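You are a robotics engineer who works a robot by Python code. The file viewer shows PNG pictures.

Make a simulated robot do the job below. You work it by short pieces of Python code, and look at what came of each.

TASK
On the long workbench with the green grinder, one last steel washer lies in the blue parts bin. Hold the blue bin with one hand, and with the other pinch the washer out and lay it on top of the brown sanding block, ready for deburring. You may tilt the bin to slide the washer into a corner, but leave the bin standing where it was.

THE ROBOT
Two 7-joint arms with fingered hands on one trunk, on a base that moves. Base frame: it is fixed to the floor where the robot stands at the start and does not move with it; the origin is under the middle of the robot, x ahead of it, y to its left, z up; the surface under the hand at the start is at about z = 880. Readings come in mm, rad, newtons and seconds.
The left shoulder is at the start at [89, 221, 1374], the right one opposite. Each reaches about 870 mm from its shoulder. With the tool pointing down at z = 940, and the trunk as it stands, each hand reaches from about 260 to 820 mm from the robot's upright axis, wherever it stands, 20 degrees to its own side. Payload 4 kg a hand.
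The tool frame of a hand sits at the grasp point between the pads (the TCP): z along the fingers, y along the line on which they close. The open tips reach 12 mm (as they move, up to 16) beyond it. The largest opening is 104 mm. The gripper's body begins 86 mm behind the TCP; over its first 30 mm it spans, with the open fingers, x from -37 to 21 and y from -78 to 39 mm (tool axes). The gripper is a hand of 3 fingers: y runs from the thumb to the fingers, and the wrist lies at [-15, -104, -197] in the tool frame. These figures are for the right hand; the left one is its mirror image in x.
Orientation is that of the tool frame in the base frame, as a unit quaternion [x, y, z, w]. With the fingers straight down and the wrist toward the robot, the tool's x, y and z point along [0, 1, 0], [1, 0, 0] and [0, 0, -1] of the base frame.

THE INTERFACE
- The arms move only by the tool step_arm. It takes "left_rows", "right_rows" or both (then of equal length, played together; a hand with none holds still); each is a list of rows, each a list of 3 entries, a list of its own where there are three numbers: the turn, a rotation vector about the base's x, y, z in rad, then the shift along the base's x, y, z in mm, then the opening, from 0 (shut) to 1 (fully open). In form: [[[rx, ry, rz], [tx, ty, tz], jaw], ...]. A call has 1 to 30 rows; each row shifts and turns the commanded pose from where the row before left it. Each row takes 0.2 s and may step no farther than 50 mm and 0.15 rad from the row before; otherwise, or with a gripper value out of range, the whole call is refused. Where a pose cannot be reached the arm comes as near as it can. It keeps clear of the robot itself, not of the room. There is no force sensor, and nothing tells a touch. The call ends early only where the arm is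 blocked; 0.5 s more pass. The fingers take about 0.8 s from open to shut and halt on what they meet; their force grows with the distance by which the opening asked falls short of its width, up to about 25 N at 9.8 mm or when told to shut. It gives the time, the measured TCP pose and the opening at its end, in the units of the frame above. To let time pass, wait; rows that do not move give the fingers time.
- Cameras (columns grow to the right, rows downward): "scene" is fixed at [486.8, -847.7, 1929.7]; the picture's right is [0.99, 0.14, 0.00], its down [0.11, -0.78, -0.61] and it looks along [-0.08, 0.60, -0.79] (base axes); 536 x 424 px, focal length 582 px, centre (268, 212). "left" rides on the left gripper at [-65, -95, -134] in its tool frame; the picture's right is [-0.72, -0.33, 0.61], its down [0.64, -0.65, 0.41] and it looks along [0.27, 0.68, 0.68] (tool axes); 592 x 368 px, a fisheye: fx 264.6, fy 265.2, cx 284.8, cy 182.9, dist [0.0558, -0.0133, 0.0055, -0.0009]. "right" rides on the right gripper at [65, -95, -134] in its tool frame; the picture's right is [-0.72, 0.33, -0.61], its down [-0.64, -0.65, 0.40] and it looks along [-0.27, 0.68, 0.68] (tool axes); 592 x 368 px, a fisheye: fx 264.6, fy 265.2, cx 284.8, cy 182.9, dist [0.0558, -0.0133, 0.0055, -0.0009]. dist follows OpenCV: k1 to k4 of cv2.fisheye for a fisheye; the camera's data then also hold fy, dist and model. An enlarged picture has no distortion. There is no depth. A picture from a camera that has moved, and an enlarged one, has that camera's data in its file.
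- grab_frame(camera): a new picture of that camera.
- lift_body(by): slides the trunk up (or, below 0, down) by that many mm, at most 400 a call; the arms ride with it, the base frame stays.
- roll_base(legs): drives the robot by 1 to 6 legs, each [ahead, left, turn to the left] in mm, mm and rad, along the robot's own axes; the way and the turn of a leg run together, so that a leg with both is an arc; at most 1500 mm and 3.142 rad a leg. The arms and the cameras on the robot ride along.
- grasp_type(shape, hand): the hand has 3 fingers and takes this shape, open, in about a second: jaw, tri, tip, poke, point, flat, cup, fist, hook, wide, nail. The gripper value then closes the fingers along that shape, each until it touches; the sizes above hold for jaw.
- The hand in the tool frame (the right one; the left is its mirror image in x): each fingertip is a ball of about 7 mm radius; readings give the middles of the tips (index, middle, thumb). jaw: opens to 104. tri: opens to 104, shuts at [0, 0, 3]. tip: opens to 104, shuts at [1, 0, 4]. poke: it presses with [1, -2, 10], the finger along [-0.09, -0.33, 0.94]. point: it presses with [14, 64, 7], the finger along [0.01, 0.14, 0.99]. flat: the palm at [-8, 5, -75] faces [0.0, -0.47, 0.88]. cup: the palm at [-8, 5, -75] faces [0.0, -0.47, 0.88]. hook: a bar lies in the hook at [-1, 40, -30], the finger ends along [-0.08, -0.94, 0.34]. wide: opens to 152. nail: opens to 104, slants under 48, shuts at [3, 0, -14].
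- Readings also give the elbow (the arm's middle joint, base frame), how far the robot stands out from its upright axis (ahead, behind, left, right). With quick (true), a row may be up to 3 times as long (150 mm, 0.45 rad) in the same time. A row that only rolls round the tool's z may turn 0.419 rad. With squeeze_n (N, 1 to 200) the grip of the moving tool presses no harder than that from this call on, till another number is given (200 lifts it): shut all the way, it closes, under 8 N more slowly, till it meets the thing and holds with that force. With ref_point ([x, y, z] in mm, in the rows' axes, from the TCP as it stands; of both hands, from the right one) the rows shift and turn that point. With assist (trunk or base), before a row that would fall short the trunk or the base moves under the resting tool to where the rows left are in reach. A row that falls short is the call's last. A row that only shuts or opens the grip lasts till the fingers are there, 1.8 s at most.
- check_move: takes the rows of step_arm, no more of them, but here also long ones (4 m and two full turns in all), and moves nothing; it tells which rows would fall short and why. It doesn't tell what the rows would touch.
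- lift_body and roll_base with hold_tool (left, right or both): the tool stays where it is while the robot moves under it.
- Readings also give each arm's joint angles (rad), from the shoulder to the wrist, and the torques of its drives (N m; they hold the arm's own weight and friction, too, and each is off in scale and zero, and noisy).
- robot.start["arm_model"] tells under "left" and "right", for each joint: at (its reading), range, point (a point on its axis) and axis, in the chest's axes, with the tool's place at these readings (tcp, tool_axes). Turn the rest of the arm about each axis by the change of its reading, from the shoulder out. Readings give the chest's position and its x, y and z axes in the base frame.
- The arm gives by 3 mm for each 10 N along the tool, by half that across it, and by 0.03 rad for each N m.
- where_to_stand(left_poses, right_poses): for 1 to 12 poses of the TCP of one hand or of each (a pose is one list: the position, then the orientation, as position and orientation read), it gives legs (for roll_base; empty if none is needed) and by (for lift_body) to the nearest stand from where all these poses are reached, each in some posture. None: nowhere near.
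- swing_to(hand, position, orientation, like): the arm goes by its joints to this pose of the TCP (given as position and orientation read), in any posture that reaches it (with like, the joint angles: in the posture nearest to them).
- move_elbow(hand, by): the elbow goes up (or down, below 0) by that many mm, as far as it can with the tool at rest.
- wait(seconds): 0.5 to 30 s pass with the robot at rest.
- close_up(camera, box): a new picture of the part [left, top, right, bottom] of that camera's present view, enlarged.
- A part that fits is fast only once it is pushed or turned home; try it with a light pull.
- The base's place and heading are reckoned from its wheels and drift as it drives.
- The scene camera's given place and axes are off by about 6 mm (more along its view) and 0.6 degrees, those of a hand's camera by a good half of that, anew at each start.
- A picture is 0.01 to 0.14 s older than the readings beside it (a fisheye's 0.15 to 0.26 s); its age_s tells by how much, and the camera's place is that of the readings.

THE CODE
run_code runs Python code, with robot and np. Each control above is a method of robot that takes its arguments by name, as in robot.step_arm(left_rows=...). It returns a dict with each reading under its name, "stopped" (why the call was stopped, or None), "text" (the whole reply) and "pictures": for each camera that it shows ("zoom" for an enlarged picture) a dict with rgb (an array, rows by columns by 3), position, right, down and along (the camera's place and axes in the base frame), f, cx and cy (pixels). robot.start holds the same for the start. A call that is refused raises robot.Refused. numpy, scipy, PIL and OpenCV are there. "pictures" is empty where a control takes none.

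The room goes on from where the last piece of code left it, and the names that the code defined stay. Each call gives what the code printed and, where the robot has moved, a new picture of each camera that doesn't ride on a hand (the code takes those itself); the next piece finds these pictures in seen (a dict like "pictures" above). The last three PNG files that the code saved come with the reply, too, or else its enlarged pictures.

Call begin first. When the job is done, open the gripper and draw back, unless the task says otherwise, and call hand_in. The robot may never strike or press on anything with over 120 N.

Request:
begin()

```text
The code runs in /workdir/runs/start0.
clock: 0.0
left_position: [604.5, -92.1, 1170.6]
left_orientation: [0.707, 0.707, 0.0, -0.002]
left_opening: 103.3
left_shape: jaw
left_fingertips: [[-5.7, 58.4, 3.1], [10.6, 59.1, 5.0], [-0.4, -59.5, 1.9]]
left_joint angles: [1.164, 0.218, -0.817, 1.522, 0.473, -1.724, 1.108]
left_joint torques: [15.18, 3.62, 2.3, 4.18, -0.33, 0.17, 0.35]
left_elbow: [389.5, 206.9, 1259.0]
right_position: [297.9, -414.6, 1130.5]
right_orientation: [0.705, 0.709, 0.001, -0.004]
right_opening: 103.4
right_shape: jaw
right_fingertips: [[6.2, 57.9, 3.2], [-10.7, 58.7, 3.3], [0.0, -58.8, 1.2]]
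right_joint angles: [-1.161, 1.14, 0.899, 2.515, 1.194, -0.885, 0.375]
right_joint torques: [-3.11, 4.68, 4.2, 0.46, -0.1, 0.92, 0.03]
right_elbow: [-119.4, -489.6, 1357.7]
trunk travel left (down, up): [-777.0, 163.0]
robot x, y, heading: [0.5, -0.3, -0.002]
stands out: [681.0, 307.0, 301.0, 561.0]
chest position: [2.0, -3.3, 1360.6]
chest axes: [[1.0, 0.0, -0.0016], [0.0, 1.0, 0.002], [0.0016, -0.002, 1.0]]
at 0 s; pictures: scene
```

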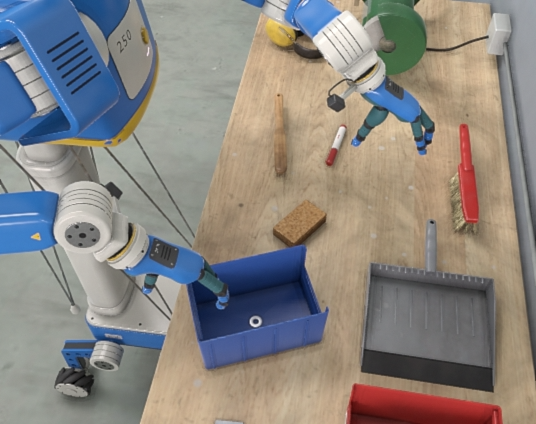

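```python
import numpy as np, cv2
from PIL import Image
print(robot.start.keys())
print(robot.start['arm_model'])
for k,v in robot.start['pictures'].items():
    print(k,{a:b for a,b in v.items() if a!='rgb'})
z=robot.close_up(camera='scene',box=[170,180,350,380])
print(z['text'])
Image.fromarray(z['pictures']['zoom']['rgb']).save('z.png')
for c in ['left','right']:
    r=robot.grab_frame(camera=c)
    p=r['pictures'][c]
    print({a:b for a,b in p.items() if a!='rgb'})
    Image.fromarray(p['rgb']).save(c+'.png')
```

```text
dict_keys(['stopped', 'text', 'clock', 'left_position', 'left_orientation', 'left_opening', 'left_shape', 'left_fingertips', 'left_joint angles', 'left_joint torques', 'left_elbow', 'right_position', 'right_orientation', 'right_opening', 'right_shape', 'right_fingertips', 'right_joint angles', 'right_joint torques', 'right_elbow', 'trunk travel left (down, up)', 'robot x, y, heading', 'stands out', 'chest position', 'chest axes', 'pictures', 'arm_model'])
{'left': {'at': [1.16413, 0.21782, -0.81751, 1.5221, 0.47298, -1.72404, 1.10881], 'range': [[-1.15192, 2.96706], [-0.40143, 2.56563], [-2.56563, 2.56563], [0.03491, 2.51327], [-2.86234, 2.86234], [-2.00713, 2.00713], [-3.00197, 3.00197]], 'point': [[67.8, 157.7, 0.7], [86.8, 224.1, 12.5], [174.7, 227.6, -25.8], [386.3, 209.4, -103.0], [440.0, 121.3, -75.7], [496.4, -70.9, 9.2], [529.6, -71.0, -34.6]], 'axis': [[0.0005, -0.9559, -0.2936], [0.3942, -0.2696, 0.8786], [-0.916, -0.0373, 0.3995], [-0.3388, -0.4615, -0.8199], [-0.2592, 0.8835, -0.3901], [-0.7137, -0.4474, -0.539], [-0.6036, 0.0023, 0.7973]], 'slides': [False, False, False, False, False, False, False], 'tcp': [601.3, -86.6, -187.7], 'tool_axes': [[-0.0002, 1.0, -0.003], [1.0, 0.0002, 0.0022], [0.0022, -0.003, -1.0]]}, 'right': {'at': [-1.16134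, 1.13935, 0.89902, 2.51537, 1.19415, -0.88575, 0.3749], 'range': [[-1.15192, 2.96706], [-0.40143, 2.56563], [-2.56563, 2.56563], [0.03491, 2.51327], [-2.86234, 2.86234], [-2.00713, 2.00713], [-3.00197, 3.00197]], 'point': [[67.8, -152.3, 1.3], [48.8, -218.6, 13.3], [-10.0, -294.4, 10.1], [-123.8, -489.2, -2.5], [-17.7, -488.2, -14.3], [190.1, -425.5, -29.7], [223.2, -425.3, -73.6]], 'axis': [[-0.0005, -0.9547, 0.2974], [-0.3995, 0.2728, 0.8752], [-0.6127, -0.7896, -0.0335], [0.1116, -0.1284, 0.9854], [0.955, 0.288, -0.0706], [0.2966, -0.9297, 0.2184], [0.6021, 0.0045, -0.7984]], 'slides': [False, False, False, False, False, False, False], 'tcp': [294.5, -409.5, -226.9], 'tool_axes': [[-0.0046, 1.0, 0.0022], [1.0, 0.0046, 0.0004], [0.0004, 0.0022, -1.0]]}}
scene {'position': array([ 486.8, -847.7, 1929.7]), 'right': array([0.9906, 0.1368, 0.    ]), 'down': array([ 0.1083, -0.7845, -0.6106]), 'along': array([-0.0835,  0.6049, -0.7919]), 'f': 582.5, 'cx': 268.0, 'cy': 212.0, 'age_s': 0.026}
right {'position': array([ 202.1, -350.6, 1264.8]), 'right': array([ 0.3315, -0.7213,  0.6082]), 'down': array([-0.6506, -0.6416, -0.4063]), 'along': array([ 0.6833, -0.261 , -0.6819]), 'f': 264.6, 'cx': 284.8, 'cy': 182.9, 'fy': 265.2, 'dist': array([ 0.0558, -0.0133,  0.0055, -0.0009]), 'model': 'fisheye', 'age_s': 0.188}
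left {'position': array([ 509.7, -156.4, 1304.6]), 'right': array([-0.3277, -0.7178, -0.6144]), 'down': array([-0.6528,  0.6421, -0.4021]), 'along': array([ 0.683 ,  0.2693, -0.6789]), 'f': 264.6, 'cx': 284.8, 'cy': 182.9, 'fy': 265.2, 'dist': array([ 0.0558, -0.0133,  0.0055, -0.0009]), 'model': 'fisheye', 'age_s': 0.177}
2.12 times; it has an f, cx and cy of its own
{'position': array([ 509.7, -156.4, 1304.6]), 'right': array([-0.3277, -0.7178, -0.6144]), 'down': array([-0.6528,  0.6421, -0.4021]), 'along': array([ 0.683 ,  0.2693, -0.6789]), 'f': 264.6, 'cx': 284.8, 'cy': 182.9, 'fy': 265.2, 'dist': array([ 0.0558, -0.0133,  0.0055, -0.0009]), 'model': 'fisheye', 'age_s': 0.177}
{'position': array([ 202.1, -350.6, 1264.8]), 'right': array([ 0.3315, -0.7213,  0.6082]), 'down': array([-0.6506, -0.6416, -0.4063]), 'along': array([ 0.6833, -0.261 , -0.6819]), 'f': 264.6, 'cx': 284.8, 'cy': 182.9, 'fy': 265.2, 'dist': array([ 0.0558, -0.0133,  0.0055, -0.0009]), 'model': 'fisheye', 'age_s': 0.188}
at 0 s; pictures: z.png, left.png, right.png
```

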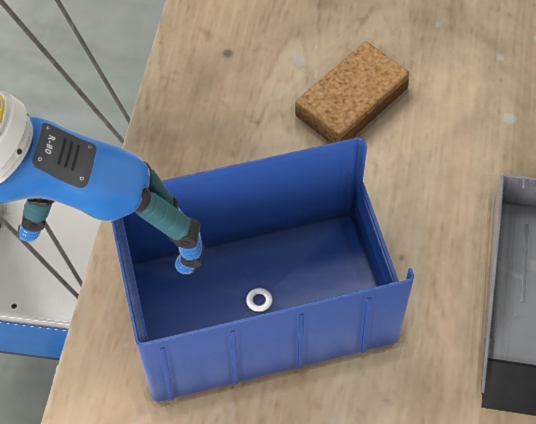

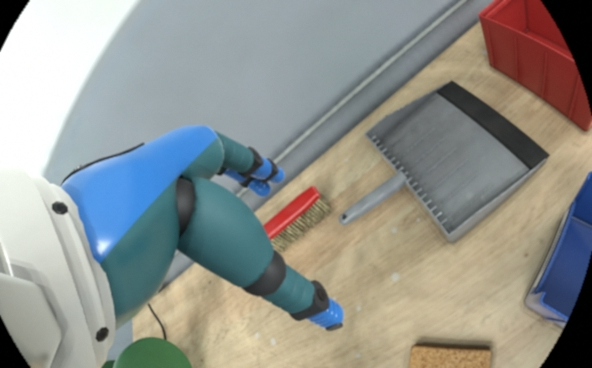

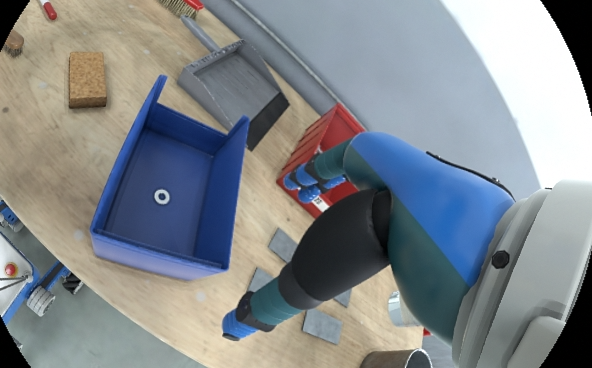

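```python
from scipy.spatial.transform import Rotation as R
np.set_printoptions(precision=3,suppress=True,linewidth=150)
def ray(p,u,v):
    x=(u-p['cx'])/p['f']; y=(v-p['cy'])/p.get('fy',p['f'])
    if p.get('model')=='fisheye':
        td=np.hypot(x,y); k=p['dist']; t=td
        for i in range(20):
            t=td/(1+k[0]*t**2+k[1]*t**4+k[2]*t**6+k[3]*t**8)
        s=np.sin(t)/max(td,1e-9)
        d=x*s*np.array(p['right'])+y*s*np.array(p['down'])+np.cos(t)*np.array(p['along'])
    else:
        d=x*np.array(p['right'])+y*np.array(p['down'])+np.array(p['along'])
    return np.array(p['position'],float), d/np.linalg.norm(d)
def onz(p,u,v,z):
    o,d=ray(p,u,v); return o+d*(z-o[2])/d[2]
def tri(*obs):
    A=np.zeros((3,3)); b=np.zeros(3); L=[]
    for p,u,v in obs:
        o,d=ray(p,u,v); M=np.eye(3)-np.outer(d,d); A+=M; b+=M@o; L.append((o,M))
    X=np.linalg.solve(A,b)
    return X,[round(float(np.linalg.norm(M@(X-o))),1) for o,M in L]
def proj(p,X):
    d=np.array(X,float)-np.array(p['position'])
    x,y,z=d@p['right'],d@p['down'],d@p['along']
    if p.get('model')=='fisheye':
        r=np.hypot(x,y); t=np.arctan2(r,z); k=p['dist']
        td=t*(1+k[0]*t**2+k[1]*t**4+k[2]*t**6+k[3]*t**8)
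        return np.array([p['cx']+p['f']*td*x/r, p['cy']+p['fy']*td*y/r])
    return np.array([p['cx']+p['f']*x/z,p['cy']+p.get('fy',p['f'])*y/z])
def zoom(c,box,name=None):
    p=robot.close_up(camera=c,box=box)['pictures']['zoom']
    if name: Image.fromarray(p['rgb']).save(name)
    return p
def grab(c,name=None,scale=1):
    p=robot.grab_frame(camera=c)['pictures'][c]
    if name:
        im=Image.fromarray(p['rgb'])
        if scale!=1: im=im.resize((im.width*scale,im.height*scale),Image.LANCZOS)
        im.save(name)
    return p
S0=zoom('scene',[180,190,340,375],'s0.png')
R0=zoom('right',[55,40,275,290],'r0.png')
for p in (S0,R0): print(p['rgb'].shape,{a:b for a,b in p.items() if a!='rgb'})
```

```text
(424, 536, 3) {'position': array([ 486.8, -847.7, 1929.7]), 'right': array([0.991, 0.137, 0.   ]), 'down': array([ 0.108, -0.784, -0.611]), 'along': array([-0.084,  0.605, -0.792]), 'f': 1334.9, 'cx': 286.3, 'cy': 50.4, 'age_s': 0.026}
(592, 592, 3) {'position': array([ 202.1, -350.6, 1264.8]), 'right': array([ 0.332, -0.721,  0.608]), 'down': array([-0.651, -0.642, -0.406]), 'along': array([ 0.683, -0.261, -0.682]), 'f': 442.9, 'cx': 583.3, 'cy': 346.3, 'age_s': 0.188}
at 0 s; pictures: s0.png, r0.png
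```

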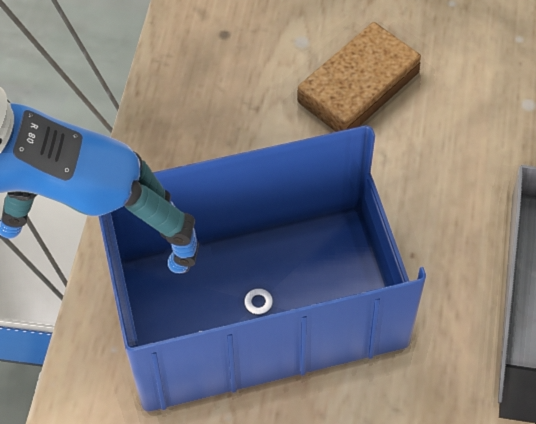

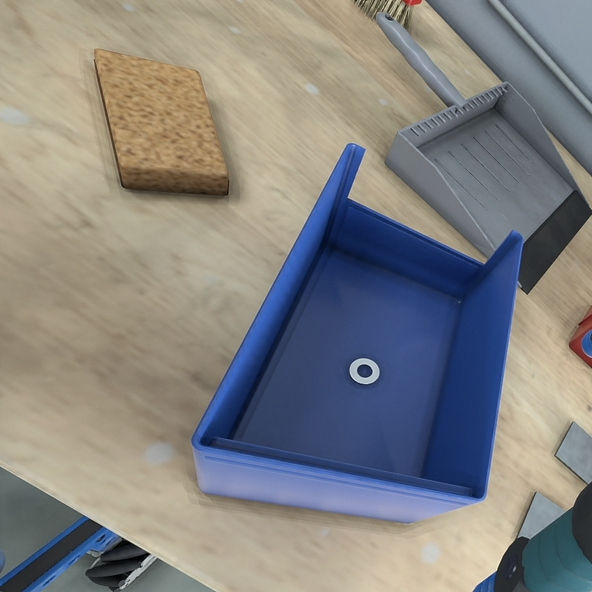

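```python
pts={'washer':((258.5,301),(364.5,371)),
'rimFL':((370,128),(354,146)),
'rimFR':((422,269),(516,233)),
'rimNR':((127,349),(484,499)),
'botNR':((146,411),(412,522)),
'floorFL':((358,209),(330,246)),
'blk far':((374,22),(197,69)),
'blk left':((298,86),(97,49)),
}
for k,(a,b) in pts.items():
    print(k,*tri((S0,*a),(R0,*b)), onz(S0,*a,880), onz(R0,*b,880))
for uv in [(374,22),(421,55),(338,121),(298,86)]: print(onz(S0,*uv,905))
for uv in [(97,49),(197,69),(227,176),(122,170)]: print(onz(R0,*uv,905))
for uv in [(194,441),(354,146),(516,233),(484,499)]: print(onz(R0,*uv,995))
```

```text
washer [ 388.222 -325.443  882.715] [3.3, 3.3] [ 389.767 -321.097  880.   ] [ 387.126 -327.798  880.   ]
rimFL [ 469.175 -213.907  998.523] [4.4, 4.4] [ 467.653 -127.25   880.   ] [ 583.527 -160.055  880.   ]
rimFR [ 521.39  -341.804 1000.593] [4.6, 4.6] [ 527.916 -270.602  880.   ] [ 660.935 -343.291  880.   ]
rimNR [ 308.405 -436.897 1003.717] [1.8, 1.8] [ 286.141 -380.677  880.   ] [ 356.554 -479.284  880.   ]
botNR [ 310.693 -433.677  878.983] [2.8, 2.8] [ 313.074 -432.355  880.   ] [ 308.082 -435.013  880.   ]
floorFL [ 464.261 -226.106  885.828] [4.7, 4.7] [ 465.64  -217.426  880.   ] [ 465.157 -228.799  880.   ]
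blk far [461.338 -88.695 965.576] [16.7, 16.7] [458.871   2.1   880.   ] [524.044 -41.38  880.   ]
blk left [ 396.6   -128.595  978.971] [25.2, 25.2] [393.375 -87.649 880.   ] [472.232  -6.999 880.   ]
[459.537 -18.139 905.   ]
[508.521 -52.722 905.   ]
[ 437.806 -140.639  905.   ]
[ 395.6   -105.751  905.   ]
[454.682 -29.322 905.   ]
[503.127 -61.47  905.   ]
[ 438.474 -149.965  905.   ]
[ 388.296 -118.041  905.   ]
[ 254.432 -301.784  995.   ]
[ 469.535 -217.001  995.   ]
[ 523.809 -345.475  995.   ]
[ 310.394 -440.826  995.   ]
at 0 s; pictures: none, as the robot has not moved
```

```python
def ori(yaw_deg,tx=0,ty=0):
    a=np.radians(yaw_deg)
    y=np.array([np.cos(a),np.sin(a),0]); z=np.array([0,0,-1.]); x=np.cross(y,z)
    M=R.from_matrix(np.c_[x,y,z])
    return M*R.from_euler('x',tx,degrees=True)*R.from_euler('y',ty,degrees=True)
def pose(p,r): return [float(v) for v in p]+[float(v) for v in r.as_quat()]
print(onz(robot.start['pictures']['scene'],140,424,880),onz(robot.start['pictures']['scene'],262,12,880))
for yawL in (-11,5,22):
    try:
        r=robot.where_to_stand(left_poses=[pose([388,-325,880],ori(yawL)),pose([388,-325,1050],ori(yawL)),pose([449,-85,910],ori(yawL))],right_poses=[pose([450,-375,975],ori(112.7)),pose([450,-375,1060],ori(112.7))])
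        print(r['text'])
    except Exception as e: print(e)
zoom('scene',[300,30,450,170],'a.png')
zoom('scene',[30,170,240,410],'b.png')
zoom('right',[0,190,160,368],'c.png');
```

```text
[ 215.857 -548.23   880.   ] [250.831 725.893 880.   ]
legs: [[0.0, -75.0, 0.0]]
by: -100.0
legs: [[0.0, -75.0, 0.0]]
by: -200.0
legs: [[0.0, -150.0, 0.0]]
by: -100.0
at 0 s; pictures: scene, a.png, b.png, c.png
```

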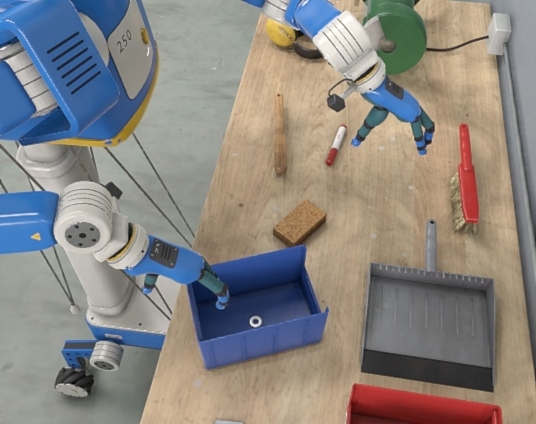

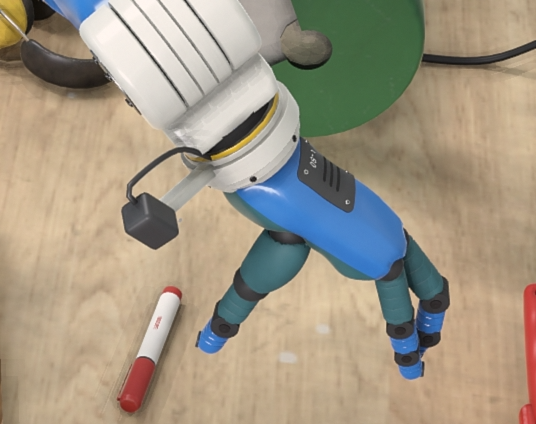

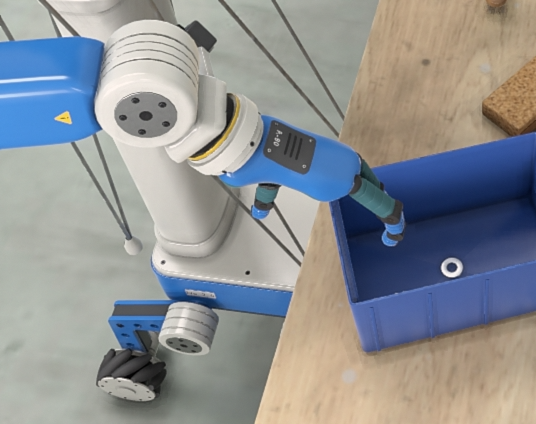

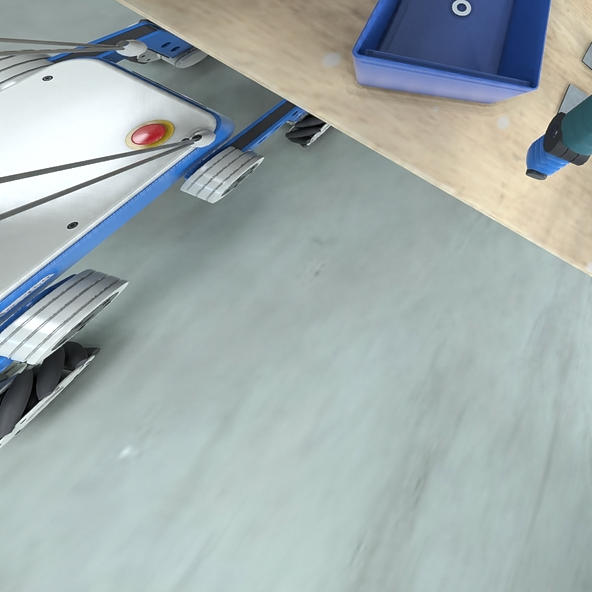

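```python
from scipy.optimize import least_squares
AM=robot.start['arm_model']
def fk(h,q,chest=np.array([2,-3.3,1360.6]),CA=np.eye(3)):
    m=AM[h]; Rm=np.eye(3); t=np.zeros(3); P=[]
    for i in range(7):
        p=np.array(m['point'][i]); a=np.array(m['axis'][i]); a=a/np.linalg.norm(a)
        P.append(Rm@p+t)
        Ri=R.from_rotvec(a*(q[i]-m['at'][i])).as_matrix()
        t=t+Rm@(p-Ri@p); Rm=Rm@Ri
    tcp=Rm@np.array(m['tcp'])+t; T=Rm@np.array(m['tool_axes']).T
    return chest+CA@tcp, CA@T, [chest+CA@p for p in P]
def ik(h,p,r,chest,q0,w=0.5):
    rg=np.array(AM[h]['range'])
    def f(q):
        t,T,_=fk(h,q,chest)
        return np.r_[(t-p),300*(R.from_matrix(T)*r.inv()).as_rotvec(),w*(q-q0)]
    s=least_squares(f,np.clip(q0,rg[:,0]+.06,rg[:,1]-.06),bounds=(rg[:,0]+.05,rg[:,1]-.05))
    return s.x,np.linalg.norm(s.fun[:6]),fk(h,s.x,chest)[2]
for dy in (-150,-250,-330):
  for dz in (0,-100):
    ch=np.array([2,dy,1360.6+dz])
    print(dy,dz)
    for yaw in (-11,22):
        q,e,P=ik('left',np.array([388,-325,880]),ori(yaw),ch,np.array(AM['left']['at']))
        print('  L',yaw,q,round(e,1),P[3],P[5])
    q,e,P=ik('right',np.array([450,-375,975]),ori(112.7),ch,np.array([0,1.0,0.5,1.6,0.5,-0.5,0.4]))
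    print('  R',q,round(e,1),P[3],P[5])
```

```text
-150 0
  L -11 [ 0.703  0.013 -1.434  1.497  0.032 -1.436  1.471] 0.0 [ 279.671   28.685 1116.089] [ 288.341 -290.202 1077.173]
  L 22 [ 0.683 -0.191 -1.38   1.255  0.005 -1.735  1.884] 0.0 [ 257.056  -32.655 1118.571] [ 285.458 -350.078 1077.172]
  R [ 0.328  0.696 -0.29   1.653  1.425 -1.724 -1.477] 0.0 [ 200.219 -563.567 1136.738] [ 504.249 -465.429 1172.3  ]
-150 -100
  L -11 [ 0.825  0.04  -1.332  1.734  0.157 -1.673  1.43 ] 0.0 [ 311.842   28.672 1044.854] [ 288.341 -290.203 1077.173]
  L 22 [ 0.948 -0.126 -1.374  1.509  0.297 -1.957  1.986] 0.0 [ 317.12   -30.31  1071.964] [ 285.459 -350.074 1077.171]
  R [ 0.421  0.766 -0.203  1.796  1.576 -1.849 -1.274] 0.0 [ 223.135 -578.63  1065.083] [ 504.24  -465.431 1172.301]
-250 0
  L -11 [ 0.604  0.313 -1.403  1.806 -0.01  -1.434  1.423] 0.0 [ 268.054   29.014 1108.261] [ 288.341 -290.204 1077.173]
  L 22 [ 0.573  0.119 -1.357  1.639 -0.053 -1.793  1.828] 0.0 [ 254.52   -30.645 1093.943] [ 285.46  -350.081 1077.172]
  R [ 0.415  0.574 -0.449  1.701  1.348 -1.636 -1.288] 0.0 [ 228.845 -624.111 1124.258] [ 504.241 -465.431 1172.302]
-250 -100
  L -11 [ 0.714  0.332 -1.301  2.042  0.133 -1.678  1.378] 0.0 [ 299.792   28.07  1034.192] [ 288.341 -290.206 1077.174]
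  L 22 [ 1.016  0.196 -1.489  1.876  0.452 -1.957  2.153] 0.0 [ 356.751  -37.254 1095.725] [ 285.458 -350.067 1077.172]
  R [ 0.528  0.633 -0.372  1.846  1.491 -1.757 -1.083] 0.0 [ 258.655 -635.802 1053.994] [ 504.232 -465.435 1172.302]
-330 0
  L -11 [ 0.51   0.548 -1.347  1.982 -0.03  -1.361  1.367] 0.0 [ 241.074   25.164 1116.984] [ 288.342 -290.207 1077.174]
  L 22 [ 0.485  0.351 -1.313  1.86  -0.086 -1.765  1.774] 0.0 [ 236.188  -32.852 1091.81 ] [ 285.461 -350.084 1077.172]
  R [ 0.497  0.444 -0.561  1.67   1.266 -1.58  -1.167] 0.0 [ 254.275 -659.954 1117.418] [ 504.235 -465.433 1172.302]
-330 -100
  L -11 [ 0.607  0.576 -1.238  2.229  0.128 -1.608  1.314] 0.0 [ 269.945   28.491 1040.163] [ 288.342 -290.209 1077.174]
  L 22 [ 0.91   0.437 -1.464  2.103  0.362 -1.957  2.088] 0.0 [ 341.852  -33.854 1087.512] [ 285.459 -350.069 1077.171]
  R [ 0.621  0.494 -0.495  1.816  1.399 -1.699 -0.963] 0.0 [ 287.836 -668.59  1048.873] [ 504.226 -465.438 1172.301]
at 0 s; pictures: none, as the robot has not moved
```

```python
ST=None
def show(r,keys=('position','orientation','opening','fingertips','joint angles','elbow'),hands=('left','right')):
    global ST; ST=r
    print('stopped:',r['stopped'],'clock',r['clock'],'base',r['robot x, y, heading'],'chest',r['chest position'])
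    for h in hands:
        print(h,{k:r[h+'_'+k] for k in keys})
r=robot.roll_base(legs=[[0,-200,0]]); show(r)
r=robot.grasp_type(shape='nail',hand='left'); show(r,hands=['left'])
for o in (48,40,34,28,24,20,10,0):
    r=robot.step_arm(left_rows=[[[0,0,0],[0,0,0],o/104]])
    print(o,r['left_opening'],r['left_fingertips'])
    if o in (34,): zoom('scene',[310,140,470,280],'a.png'); grab('left','b.png',2)
r=robot.step_arm(left_rows=[[[0,0,0],[0,0,0],34/104]]); show(r)
```

```text
stopped: None clock 2.3 base [-1.8, -204.0, -0.001] chest [2.0, -210.4, 1361.6]
left {'position': [604.0, -295.7, 1171.4], 'orientation': [0.707, 0.707, 0.001, -0.002], 'opening': 103.3, 'fingertips': [[-5.7, 58.4, 3.1], [10.6, 59.1, 5.0], [-0.4, -59.5, 1.9]], 'joint angles': [1.161, 0.223, -0.815, 1.529, 0.475, -1.726, 1.107], 'elbow': [387.3, 5.8, 1257.9]}
right {'position': [298.4, -617.7, 1128.9], 'orientation': [0.706, 0.709, 0.002, -0.006], 'opening': 103.4, 'fingertips': [[6.2, 57.9, 3.2], [-10.7, 58.7, 3.3], [0.0, -58.8, 1.2]], 'joint angles': [-1.159, 1.141, 0.899, 2.52, 1.19, -0.89, 0.386], 'elbow': [-121.2, -695.0, 1357.5]}
stopped: None clock 3.2 base [-1.8, -203.6, -0.001] chest [2.5, -207.1, 1362.3]
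left {'position': [603.5, -294.4, 1170.8], 'orientation': [0.707, 0.707, 0.001, -0.002], 'opening': 103.0, 'fingertips': [[-1.0, 58.3, 3.5], [9.0, -3.7, -42.0], [-0.4, -59.5, 1.9]], 'joint angles': [1.162, 0.222, -0.817, 1.525, 0.475, -1.724, 1.107], 'elbow': [386.4, 8.1, 1258.3]}
48 48.6 [[-0.7, 30.7, -14.3], [9.1, -3.9, -47.9], [-0.9, -32.3, -13.9]]
40 40.0 [[-1.6, 26.9, -14.2], [9.1, -3.9, -47.9], [-2.0, -27.1, -14.4]]
34 34.2 [[-1.5, 24.2, -14.7], [9.1, -3.9, -47.9], [-2.6, -25.1, -15.8]]
28 27.2 [[-1.8, 20.9, -13.5], [9.1, -3.9, -47.9], [-1.5, -22.8, -15.1]]
24 25.0 [[-2.7, 19.2, -14.2], [9.1, -3.9, -47.9], [-1.7, -19.5, -14.5]]
20 18.6 [[-3.1, 13.9, -14.9], [8.8, -4.4, -49.9], [-2.5, -14.7, -16.4]]
10 9.6 [[-2.9, 12.1, -13.2], [8.5, -4.4, -48.0], [-2.1, -12.4, -14.5]]
0 0.1 [[-5.7, 3.4, -14.3], [9.0, -4.2, -49.2], [-3.4, -6.1, -15.7]]
stopped: None clock 13.8 base [-0.4, -204.9, 0.003] chest [1.7, -202.1, 1361.5]
left {'position': [602.3, -291.0, 1173.2], 'orientation': [0.708, 0.707, 0.001, -0.001], 'opening': 33.6, 'fingertips': [[-2.8, 24.5, -14.4], [8.8, -3.5, -46.8], [-2.7, -24.6, -15.2]], 'joint angles': [1.164, 0.218, -0.815, 1.529, 0.475, -1.731, 1.11], 'elbow': [388.7, 6.7, 1255.9]}
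right {'position': [297.7, -614.2, 1129.9], 'orientation': [0.705, 0.709, 0.001, -0.003], 'opening': 103.4, 'fingertips': [[6.2, 57.9, 3.2], [-10.7, 58.7, 3.3], [0.0, -58.8, 1.2]], 'joint angles': [-1.161, 1.141, 0.899, 2.515, 1.196, -0.887, 0.375], 'elbow': [-120.8, -691.0, 1359.1]}
at 14 s; pictures: scene, a.png, b.png
```

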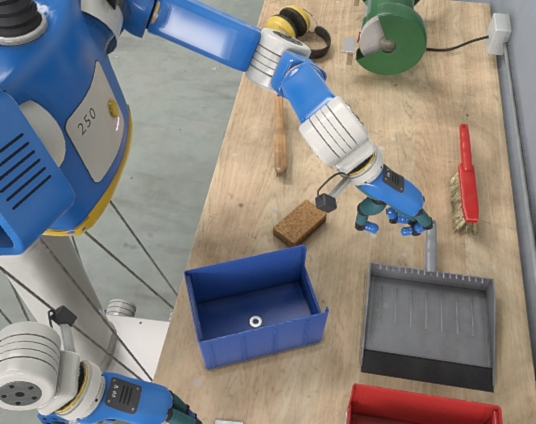

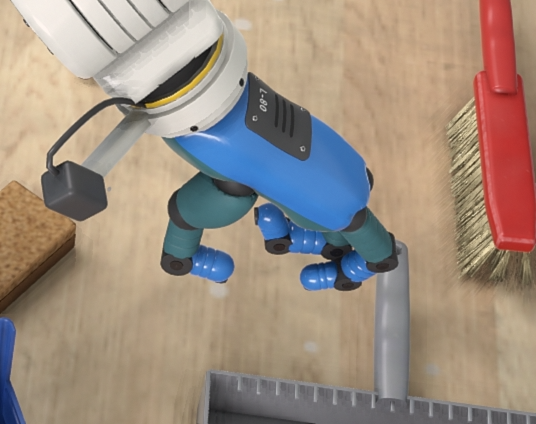

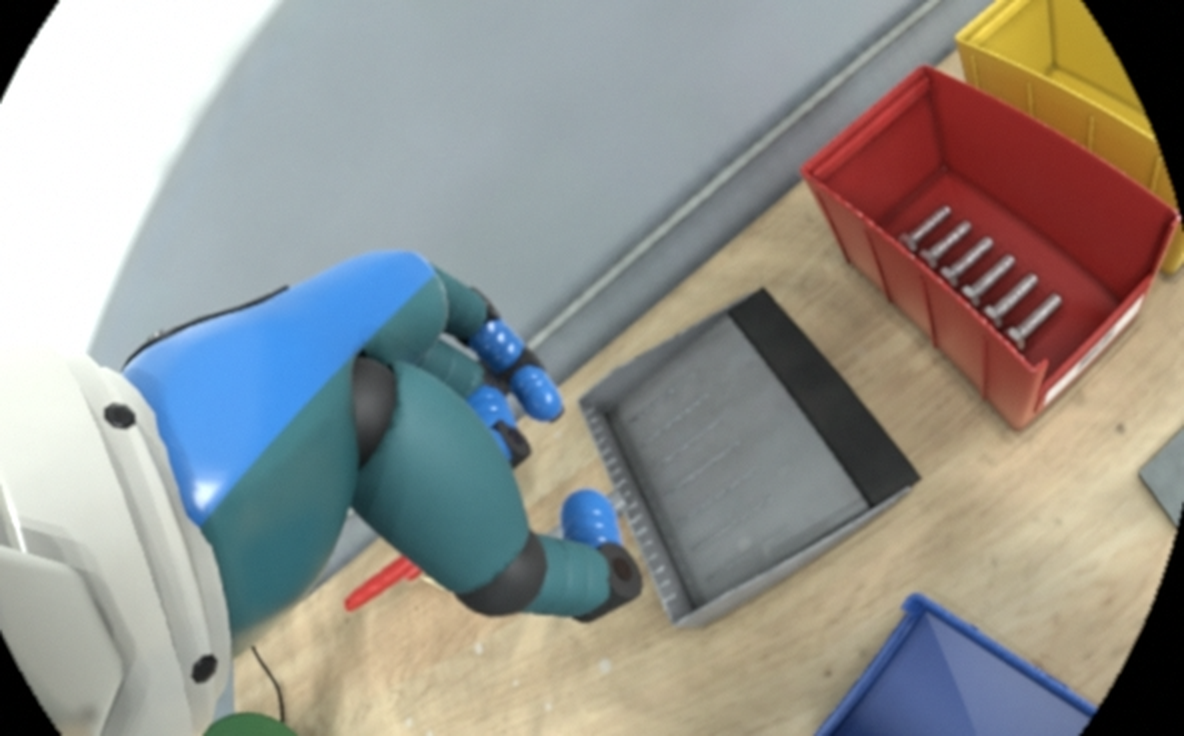

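```python
S1=zoom('scene',[175,190,340,375],'s1.png')
JAW={'left':34/104,'right':1.0}
def cur(h): return np.array(ST[h+'_position'],float),R.from_quat(ST[h+'_orientation'])
def rows_to(h,p=None,r=None,jaw=None,step=30,astep=0.1,n=None):
    p0,r0=cur(h)
    d=np.zeros(3) if p is None else np.array(p,float)-p0
    w=np.zeros(3) if r is None else (r*r0.inv()).as_rotvec()
    if n is None: n=max(1,int(np.ceil(max(np.linalg.norm(d)/step,np.linalg.norm(w)/astep))))
    j=JAW[h] if jaw is None else jaw
    return [[(w/n).tolist(),(d/n).tolist(),float(j)] for i in range(n)]
def go(h,p=None,r=None,jaw=None,step=30,astep=0.1,quiet=False,**kw):
    global ST
    rows=rows_to(h,p,r,jaw,step,astep)
    if jaw is not None: JAW[h]=jaw
    for i in range(0,len(rows),30):
        ST=robot.step_arm(**{h+'_rows':rows[i:i+30]},**kw)
        if ST['stopped']: break
    if not quiet: show(ST,hands=[h])
    return ST
def rel(h,d=(0,0,0),w=(0,0,0),n=1,jaw=None,quiet=False,**kw):
    global ST
    if jaw is not None: JAW[h]=jaw
    ST=robot.step_arm(**{h+'_rows':[[(np.array(w,float)/n).tolist(),(np.array(d,float)/n).tolist(),float(JAW[h])]]*n},**kw)
    if not quiet: show(ST,hands=[h])
    return ST
print(robot.check_move(left_rows=rows_to('left',[440,-290,1090],ori(10)))['text'])
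go('left',[440,-290,1090],ori(10))
ST=robot.wait(seconds=1.0)
L1f=grab('left','l1.png',2)
```

```text
every row is in reach
left fingertips at the last pose, as now bent (base frame): [[465.0, -288.0, 1103.0], [435.0, -282.0, 1136.0], [417.0, -296.0, 1104.0]]
stopped: None clock 15.7 base [-0.4, -204.9, 0.003] chest [0.5, -202.3, 1360.4]
left {'position': [440.5, -289.7, 1087.4], 'orientation': [0.643, 0.766, 0.001, 0.001], 'opening': 33.8, 'fingertips': [[-2.8, 24.5, -14.4], [8.8, -3.5, -46.8], [-2.4, -25.2, -15.2]], 'joint angles': [1.03, 0.234, -1.155, 1.962, 0.421, -2.012, 1.691], 'elbow': [366.5, 20.6, 1211.4]}
at 17 s; pictures: scene, s1.png, l1.png
```

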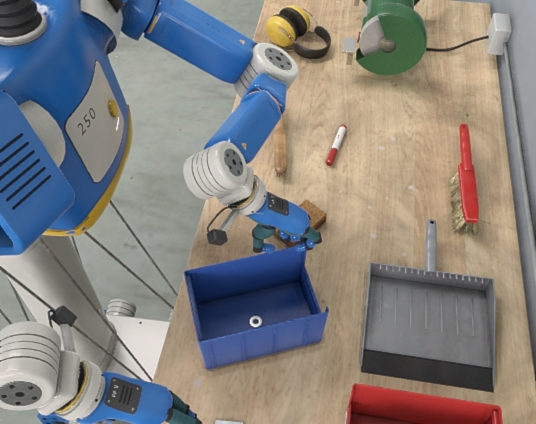

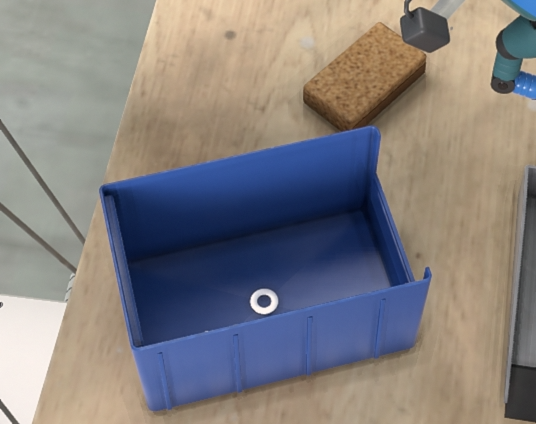

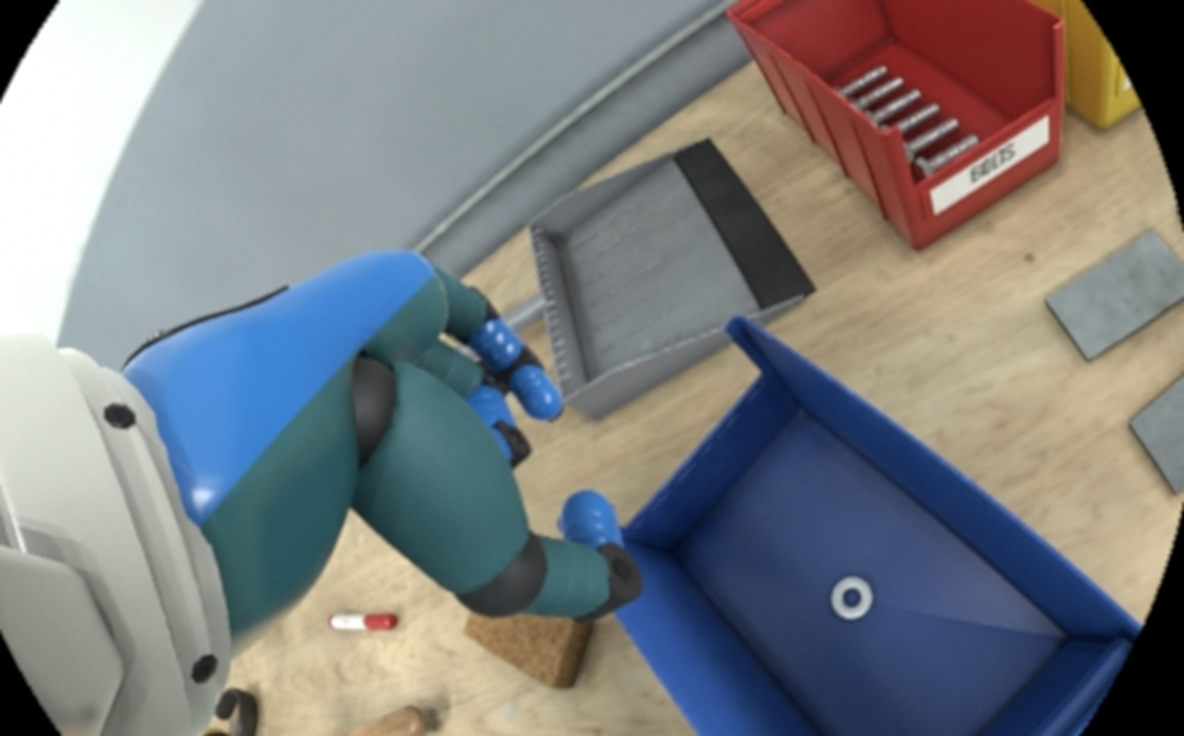

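```python
L1=zoom('left',[290,140,590,368],'l1.png')
go('left',[400,-210,1080],ori(-15)); ST=robot.wait(seconds=1.0)
L2f=grab('left')
L2=zoom('left',[270,110,570,368],'l2.png')
go('left',[345,-290,1060],ori(-11)); ST=robot.wait(seconds=1.0)
L3f=grab('left')
L3=zoom('left',[240,130,540,368],'l3.png')
for p in (L1,L2,L3): print(p['rgb'].shape,{a:b for a,b in p.items() if a!='rgb'})
```

```text
stopped: None clock 18.4 base [-0.4, -204.9, 0.003] chest [-0.0, -202.4, 1360.9]
left {'position': [399.7, -211.6, 1080.6], 'orientation': [0.794, 0.608, 0.0, 0.0], 'opening': 33.8, 'fingertips': [[-2.8, 24.5, -14.4], [8.8, -3.5, -46.8], [-2.4, -25.2, -15.2]], 'joint angles': [0.995, 0.642, -1.237, 2.356, 0.51, -1.689, 1.463], 'elbow': [350.7, 145.7, 1241.9]}
stopped: None clock 20.7 base [-0.4, -204.8, 0.003] chest [1.1, -202.8, 1362.0]
left {'position': [347.1, -289.5, 1062.4], 'orientation': [0.772, 0.635, -0.002, -0.002], 'opening': 33.8, 'fingertips': [[-2.8, 24.5, -14.4], [8.8, -3.5, -46.8], [-2.4, -25.2, -15.2]], 'joint angles': [1.007, 0.3, -1.354, 2.229, 0.403, -1.902, 1.641], 'elbow': [364.7, 44.1, 1203.7]}
(592, 592, 3) {'position': array([ 358. , -369.9, 1222.4]), 'right': array([-0.194, -0.766, -0.613]), 'down': array([-0.753,  0.516, -0.407]), 'along': array([ 0.628,  0.383, -0.677]), 'f': 244.7, 'cx': 67.0, 'cy': 67.0, 'age_s': 0.168}
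(592, 592, 3) {'position': array([ 291.2, -249.3, 1215.6]), 'right': array([-0.503, -0.608, -0.615]), 'down': array([-0.463,  0.79 , -0.403]), 'along': array([ 0.73 ,  0.082, -0.678]), 'f': 229.2, 'cx': 100.3, 'cy': 100.3, 'age_s': 0.164}
(592, 592, 3) {'position': array([ 242.4, -335.3, 1196.9]), 'right': array([-0.457, -0.645, -0.612]), 'down': array([-0.527,  0.751, -0.397]), 'along': array([ 0.716,  0.141, -0.683]), 'f': 244.1, 'cx': 68.2, 'cy': 68.2, 'age_s': 0.192}
at 22 s; pictures: scene, l1.png, l2.png, l3.png
```

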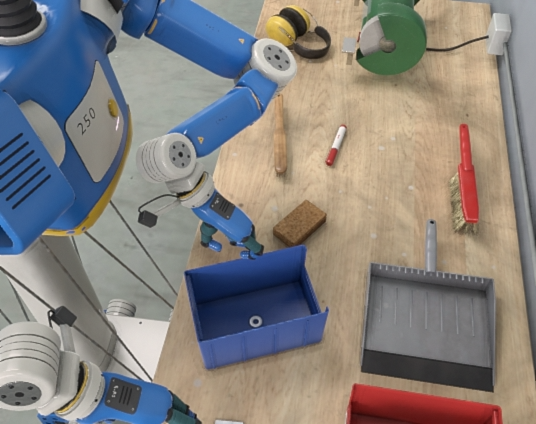

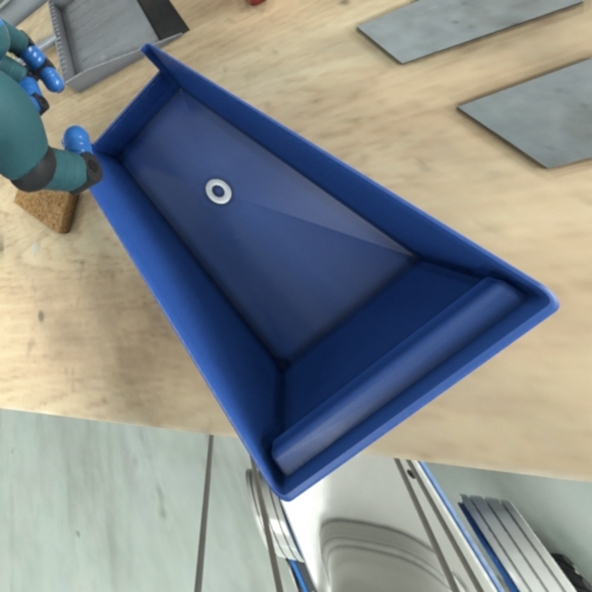

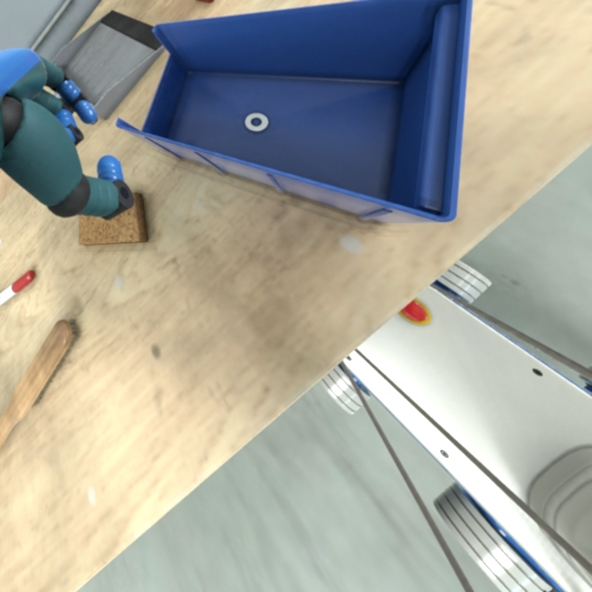

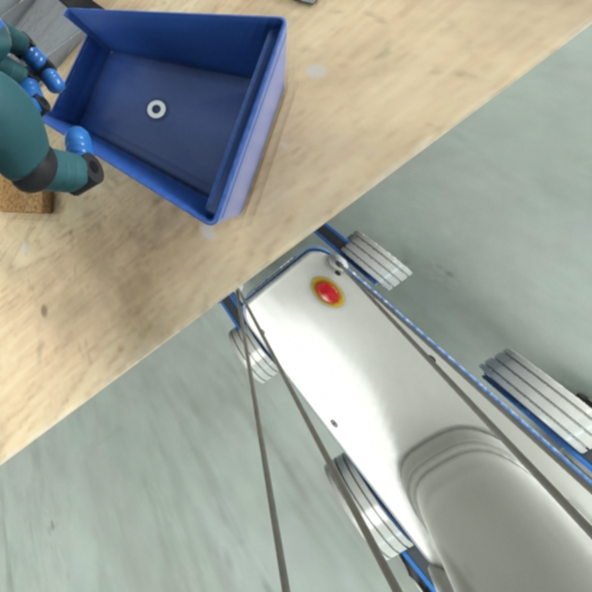

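```python
def blob(p,u,v,rad=25,thr=None):
    im=p['rgb'].astype(float); u=int(u); v=int(v)
    x0,y0=max(0,u-rad),max(0,v-rad)
    g=im[y0:v+rad+1,x0:u+rad+1,0]
    if thr is None: thr=(np.percentile(g,30)+np.percentile(g,98))/2
    m=(g>thr).astype(np.uint8)
    cs,_=cv2.findContours(m,cv2.RETR_EXTERNAL,cv2.CHAIN_APPROX_NONE)
    c=max(cs,key=cv2.contourArea); e=cv2.fitEllipse(c)
    return e[0][0]+x0,e[0][1]+y0,e[1][0]+1,e[1][1]+1
W=[(L1,*blob(L1,218,191)[:2]),(L2,*blob(L2,256,122)[:2]),(L3,*blob(L3,156,109)[:2])]
print([w[1:] for w in W]); print('washer',tri(*W))
print('with scene', tri(*W,(S1,*blob(S1,264,301)[:2])), blob(S1,264,301))
print('rimNL',tri((L1,287,498),(L2,454,219),(L3,213,223)), tri((L1,287,498),(L2,454,219),(L3,213,223),(S1,101,188)))
print('rimNR',tri((L1,557,305),(L3,285,19)),tri((L1,557,305),(L3,285,19),(S1,133,348)))
print('rimFR',tri((L1,145,47),(L2,156,28),(L3,67,11)))
print('rimFL',tri((L2,118,122),(S1,376,128)))
print('floorNR',tri((L1,417,258),(L2,402,82),(L3,250,78)))
print('floorFR',tri((L1,181,88),(L2,189,70),(L3,110,51)))
print('ledge',tri((L1,272,450),(L2,420,206)), tri((L1,488,279),(L2,438,10)))
print('lowfront R',tri((L1,161,70),(L2,170,54),(L3,87,36)))
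```

```text
[(218.1464900970459, 191.0979709625244), (256.1116542816162, 121.57648468017578), (156.01189422607422, 108.70329475402832)]
washer (array([ 391.598, -324.331,  885.654]), [0.2, 0.1, 0.2])
with scene (array([ 390.831, -324.406,  887.155]), [0.7, 0.5, 0.1, 1.0]) (263.653865814209, 300.97568130493164, 25.03878402709961, 27.786476135253906)
rimNL (array([ 258.686, -300.942, 1002.39 ]), [0.7, 0.7, 0.9]) (array([ 257.752, -301.045, 1003.099]), [1.7, 0.4, 1.4, 3.0])
rimNR (array([ 311.515, -431.284, 1006.783]), [0.6, 0.6]) (array([ 310.99 , -433.276, 1003.048]), [1.5, 1.7, 1.9])
rimFR (array([ 522.   , -345.354, 1001.934]), [1.0, 0.7, 0.5])
rimFL (array([ 469.1  , -217.643, 1008.083]), [2.3, 2.3])
floorNR (array([ 319.791, -412.578,  920.317]), [7.2, 8.2, 8.1])
floorFR (array([ 515.469, -345.73 ,  890.217]), [0.8, 0.9, 1.6])
ledge (array([ 267.758, -301.058,  992.657]), [0.5, 0.5]) (array([ 318.27 , -423.543,  994.367]), [0.6, 0.6])
lowfront R (array([ 523.769, -339.885,  943.08 ]), [1.2, 0.7, 1.7])
at 22 s; pictures: none, as the robot has not moved
```

```python
BC=np.array([390,-323.5,0]); BA=22.4
U=np.array([np.cos(np.radians(BA)),np.sin(np.radians(BA)),0]); V=np.array([-U[1],U[0],0]); Z=np.array([0,0,1.])
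def B(u,v,z): return BC+u*U+v*V+z*Z
def toB(p): d=np.array(p)-BC; return np.array([d@U,d@V,d[2]])
go('left',[430,-20,1060],ori(-15)); ST=robot.wait(seconds=1.0)
K1=grab('left','k1.png',2)
rR=ori(BA+90,tx=0)
for tx in (15,-15):
    print(tx, ori(BA+90,tx=tx).apply([-15,-104,-197])@np.c_[U,V,Z])
```

```text
stopped: None clock 24.4 base [-0.4, -204.9, 0.003] chest [0.7, -200.8, 1362.2]
left {'position': [428.6, -18.8, 1057.9], 'orientation': [0.792, 0.611, 0.0, 0.0], 'opening': 33.8, 'fingertips': [[-2.8, 24.5, -14.4], [8.8, -3.5, -46.8], [-2.4, -25.2, -15.2]], 'joint angles': [0.81, 1.372, -1.197, 2.457, 0.565, -1.077, 1.267], 'elbow': [220.2, 313.3, 1335.4]}
15 [ 15.    -49.469 217.205]
-15 [  15.    -151.444  163.37 ]
at 25 s; pictures: scene, k1.png
```

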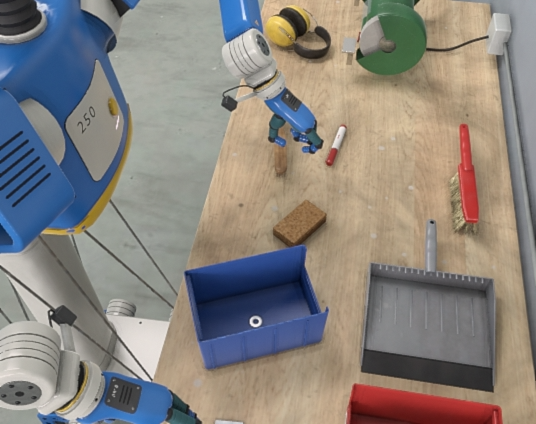

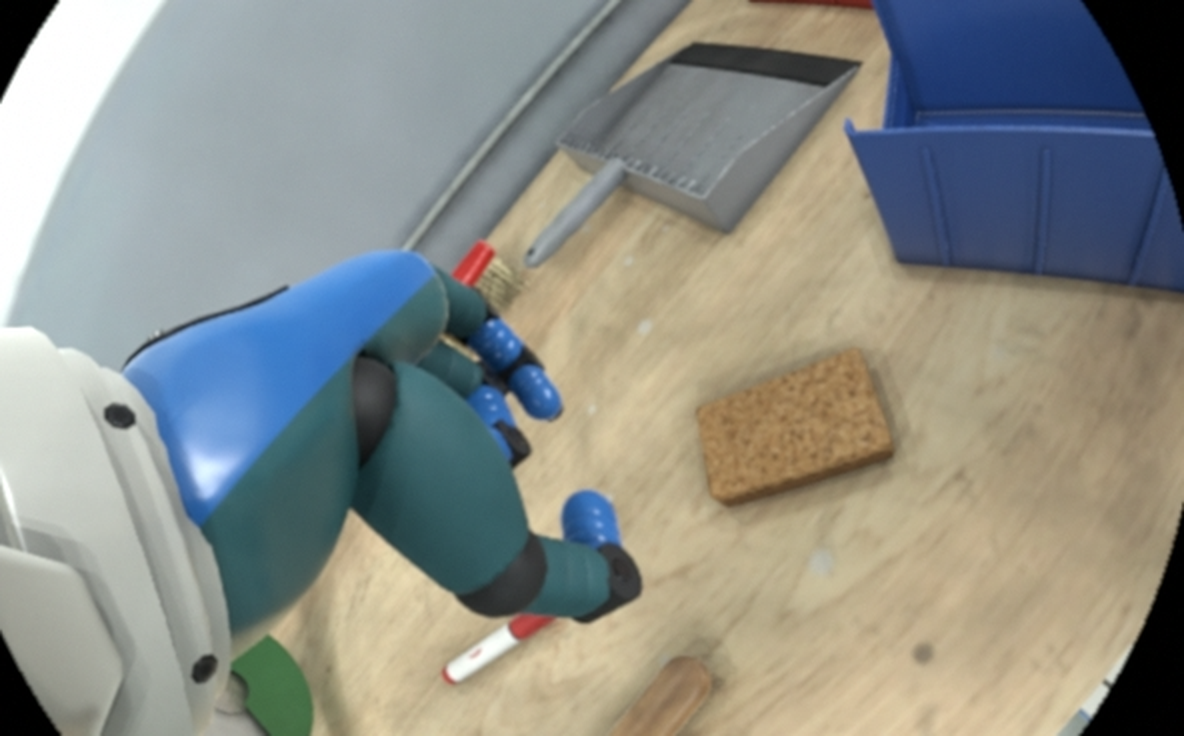

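```python
kc=[(697/2,410/2),(860/2,348/2),(892/2,445/2),(714/2,496/2)]
sc=[(426,55),(343,121),(303,86),(379,22)]
rc=[(197,69),(227,176),(122,170),(97,49)]
for a,b,c in zip(kc,sc,rc): print(tri((K1,*a),(S1,*b)),tri((K1,*a),(R0,*c)),tri((K1,*a),(S1,*b),(R0,*c)))
rR=ori(BA+90,tx=-15)
pR=B(-5,-72,1100)
rows=rows_to('right',pR,rR)
print(len(rows)); print(robot.check_move(right_rows=rows)['text'])
ch=np.array(ST['chest position'])
for z in (1100,975):
    q,e,P=ik('right',B(-5,-72,z),rR,ch,np.array([0.37,0.63,-0.37,1.68,1.39,-1.68,-1.38])); print(q,e,P[3],P[5])
```

```text
(array([507.181, -56.755, 909.239]), [0.7, 0.7]) (array([510.209, -56.738, 899.76 ]), [2.1, 2.1]) (array([507.595, -56.598, 904.465]), [1.8, 3.3, 3.9])
(array([ 439.514, -143.576,  911.251]), [2.5, 2.5]) (array([ 445.511, -145.981,  897.923]), [2.1, 2.1]) (array([ 439.949, -145.429,  906.721]), [4.0, 4.0, 4.9])
(array([ 395.192, -107.38 ,  907.215]), [0.2, 0.2]) (array([ 397.512, -109.405,  891.332]), [2.0, 2.0]) (array([ 394.88 , -108.367,  899.79 ]), [2.3, 5.1, 5.7])
(array([458.503, -24.31 , 911.823]), [0.6, 0.6]) (array([462.387, -22.583, 897.744]), [2.2, 2.2]) (array([459.075, -23.292, 904.632]), [2.2, 4.2, 4.7])
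20
every row is in reach
right fingertips at the last pose, as now bent (base frame): [[385.0, -342.0, 1114.0], [401.0, -334.0, 1113.0], [434.0, -444.0, 1085.0]]
[ 0.339  0.724 -0.125  1.844  1.787 -1.818 -1.216] 0.0005612080900833809 [ 200.952 -624.56  1148.537] [ 484.684 -526.613 1263.568]
[ 0.238  0.639 -0.237  1.639  1.601 -1.722 -1.517] 0.0003478999027732921 [ 173.403 -604.204 1118.453] [ 484.698 -526.609 1138.565]
at 25 s; pictures: scene
```

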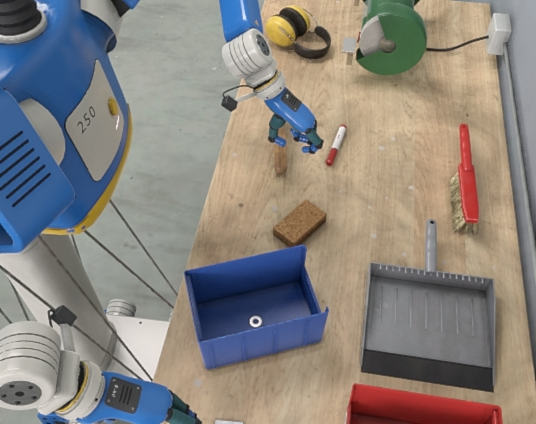

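```python
go('right',pR,rR,jaw=0.5); ST=robot.wait(seconds=0.8); show(ST,hands=['right'])
R1=grab('right','r1.png',2)
```

```text
stopped: None clock 30.6 base [-0.3, -204.9, 0.003] chest [2.4, -200.9, 1360.2]
right {'position': [413.4, -390.0, 1102.0], 'orientation': [-0.19, 0.973, 0.128, -0.026], 'opening': 52.3, 'fingertips': [[6.3, 33.0, 4.0], [-11.0, 33.0, 2.4], [0.2, -33.7, 2.4]], 'joint angles': [0.415, 0.995, -0.367, 1.871, 1.988, -1.552, -1.276], 'elbow': [205.3, -679.0, 1211.4]}
stopped: None clock 31.4 base [-0.4, -204.9, 0.003] chest [2.5, -200.9, 1360.2]
right {'position': [413.6, -390.0, 1101.9], 'orientation': [-0.19, 0.973, 0.128, -0.026], 'opening': 52.3, 'fingertips': [[6.3, 33.0, 4.0], [-11.0, 33.0, 2.4], [0.2, -33.7, 2.4]], 'joint angles': [0.415, 0.995, -0.367, 1.871, 1.988, -1.552, -1.276], 'elbow': [205.3, -679.0, 1211.4]}
at 31 s; pictures: scene, r1.png
```

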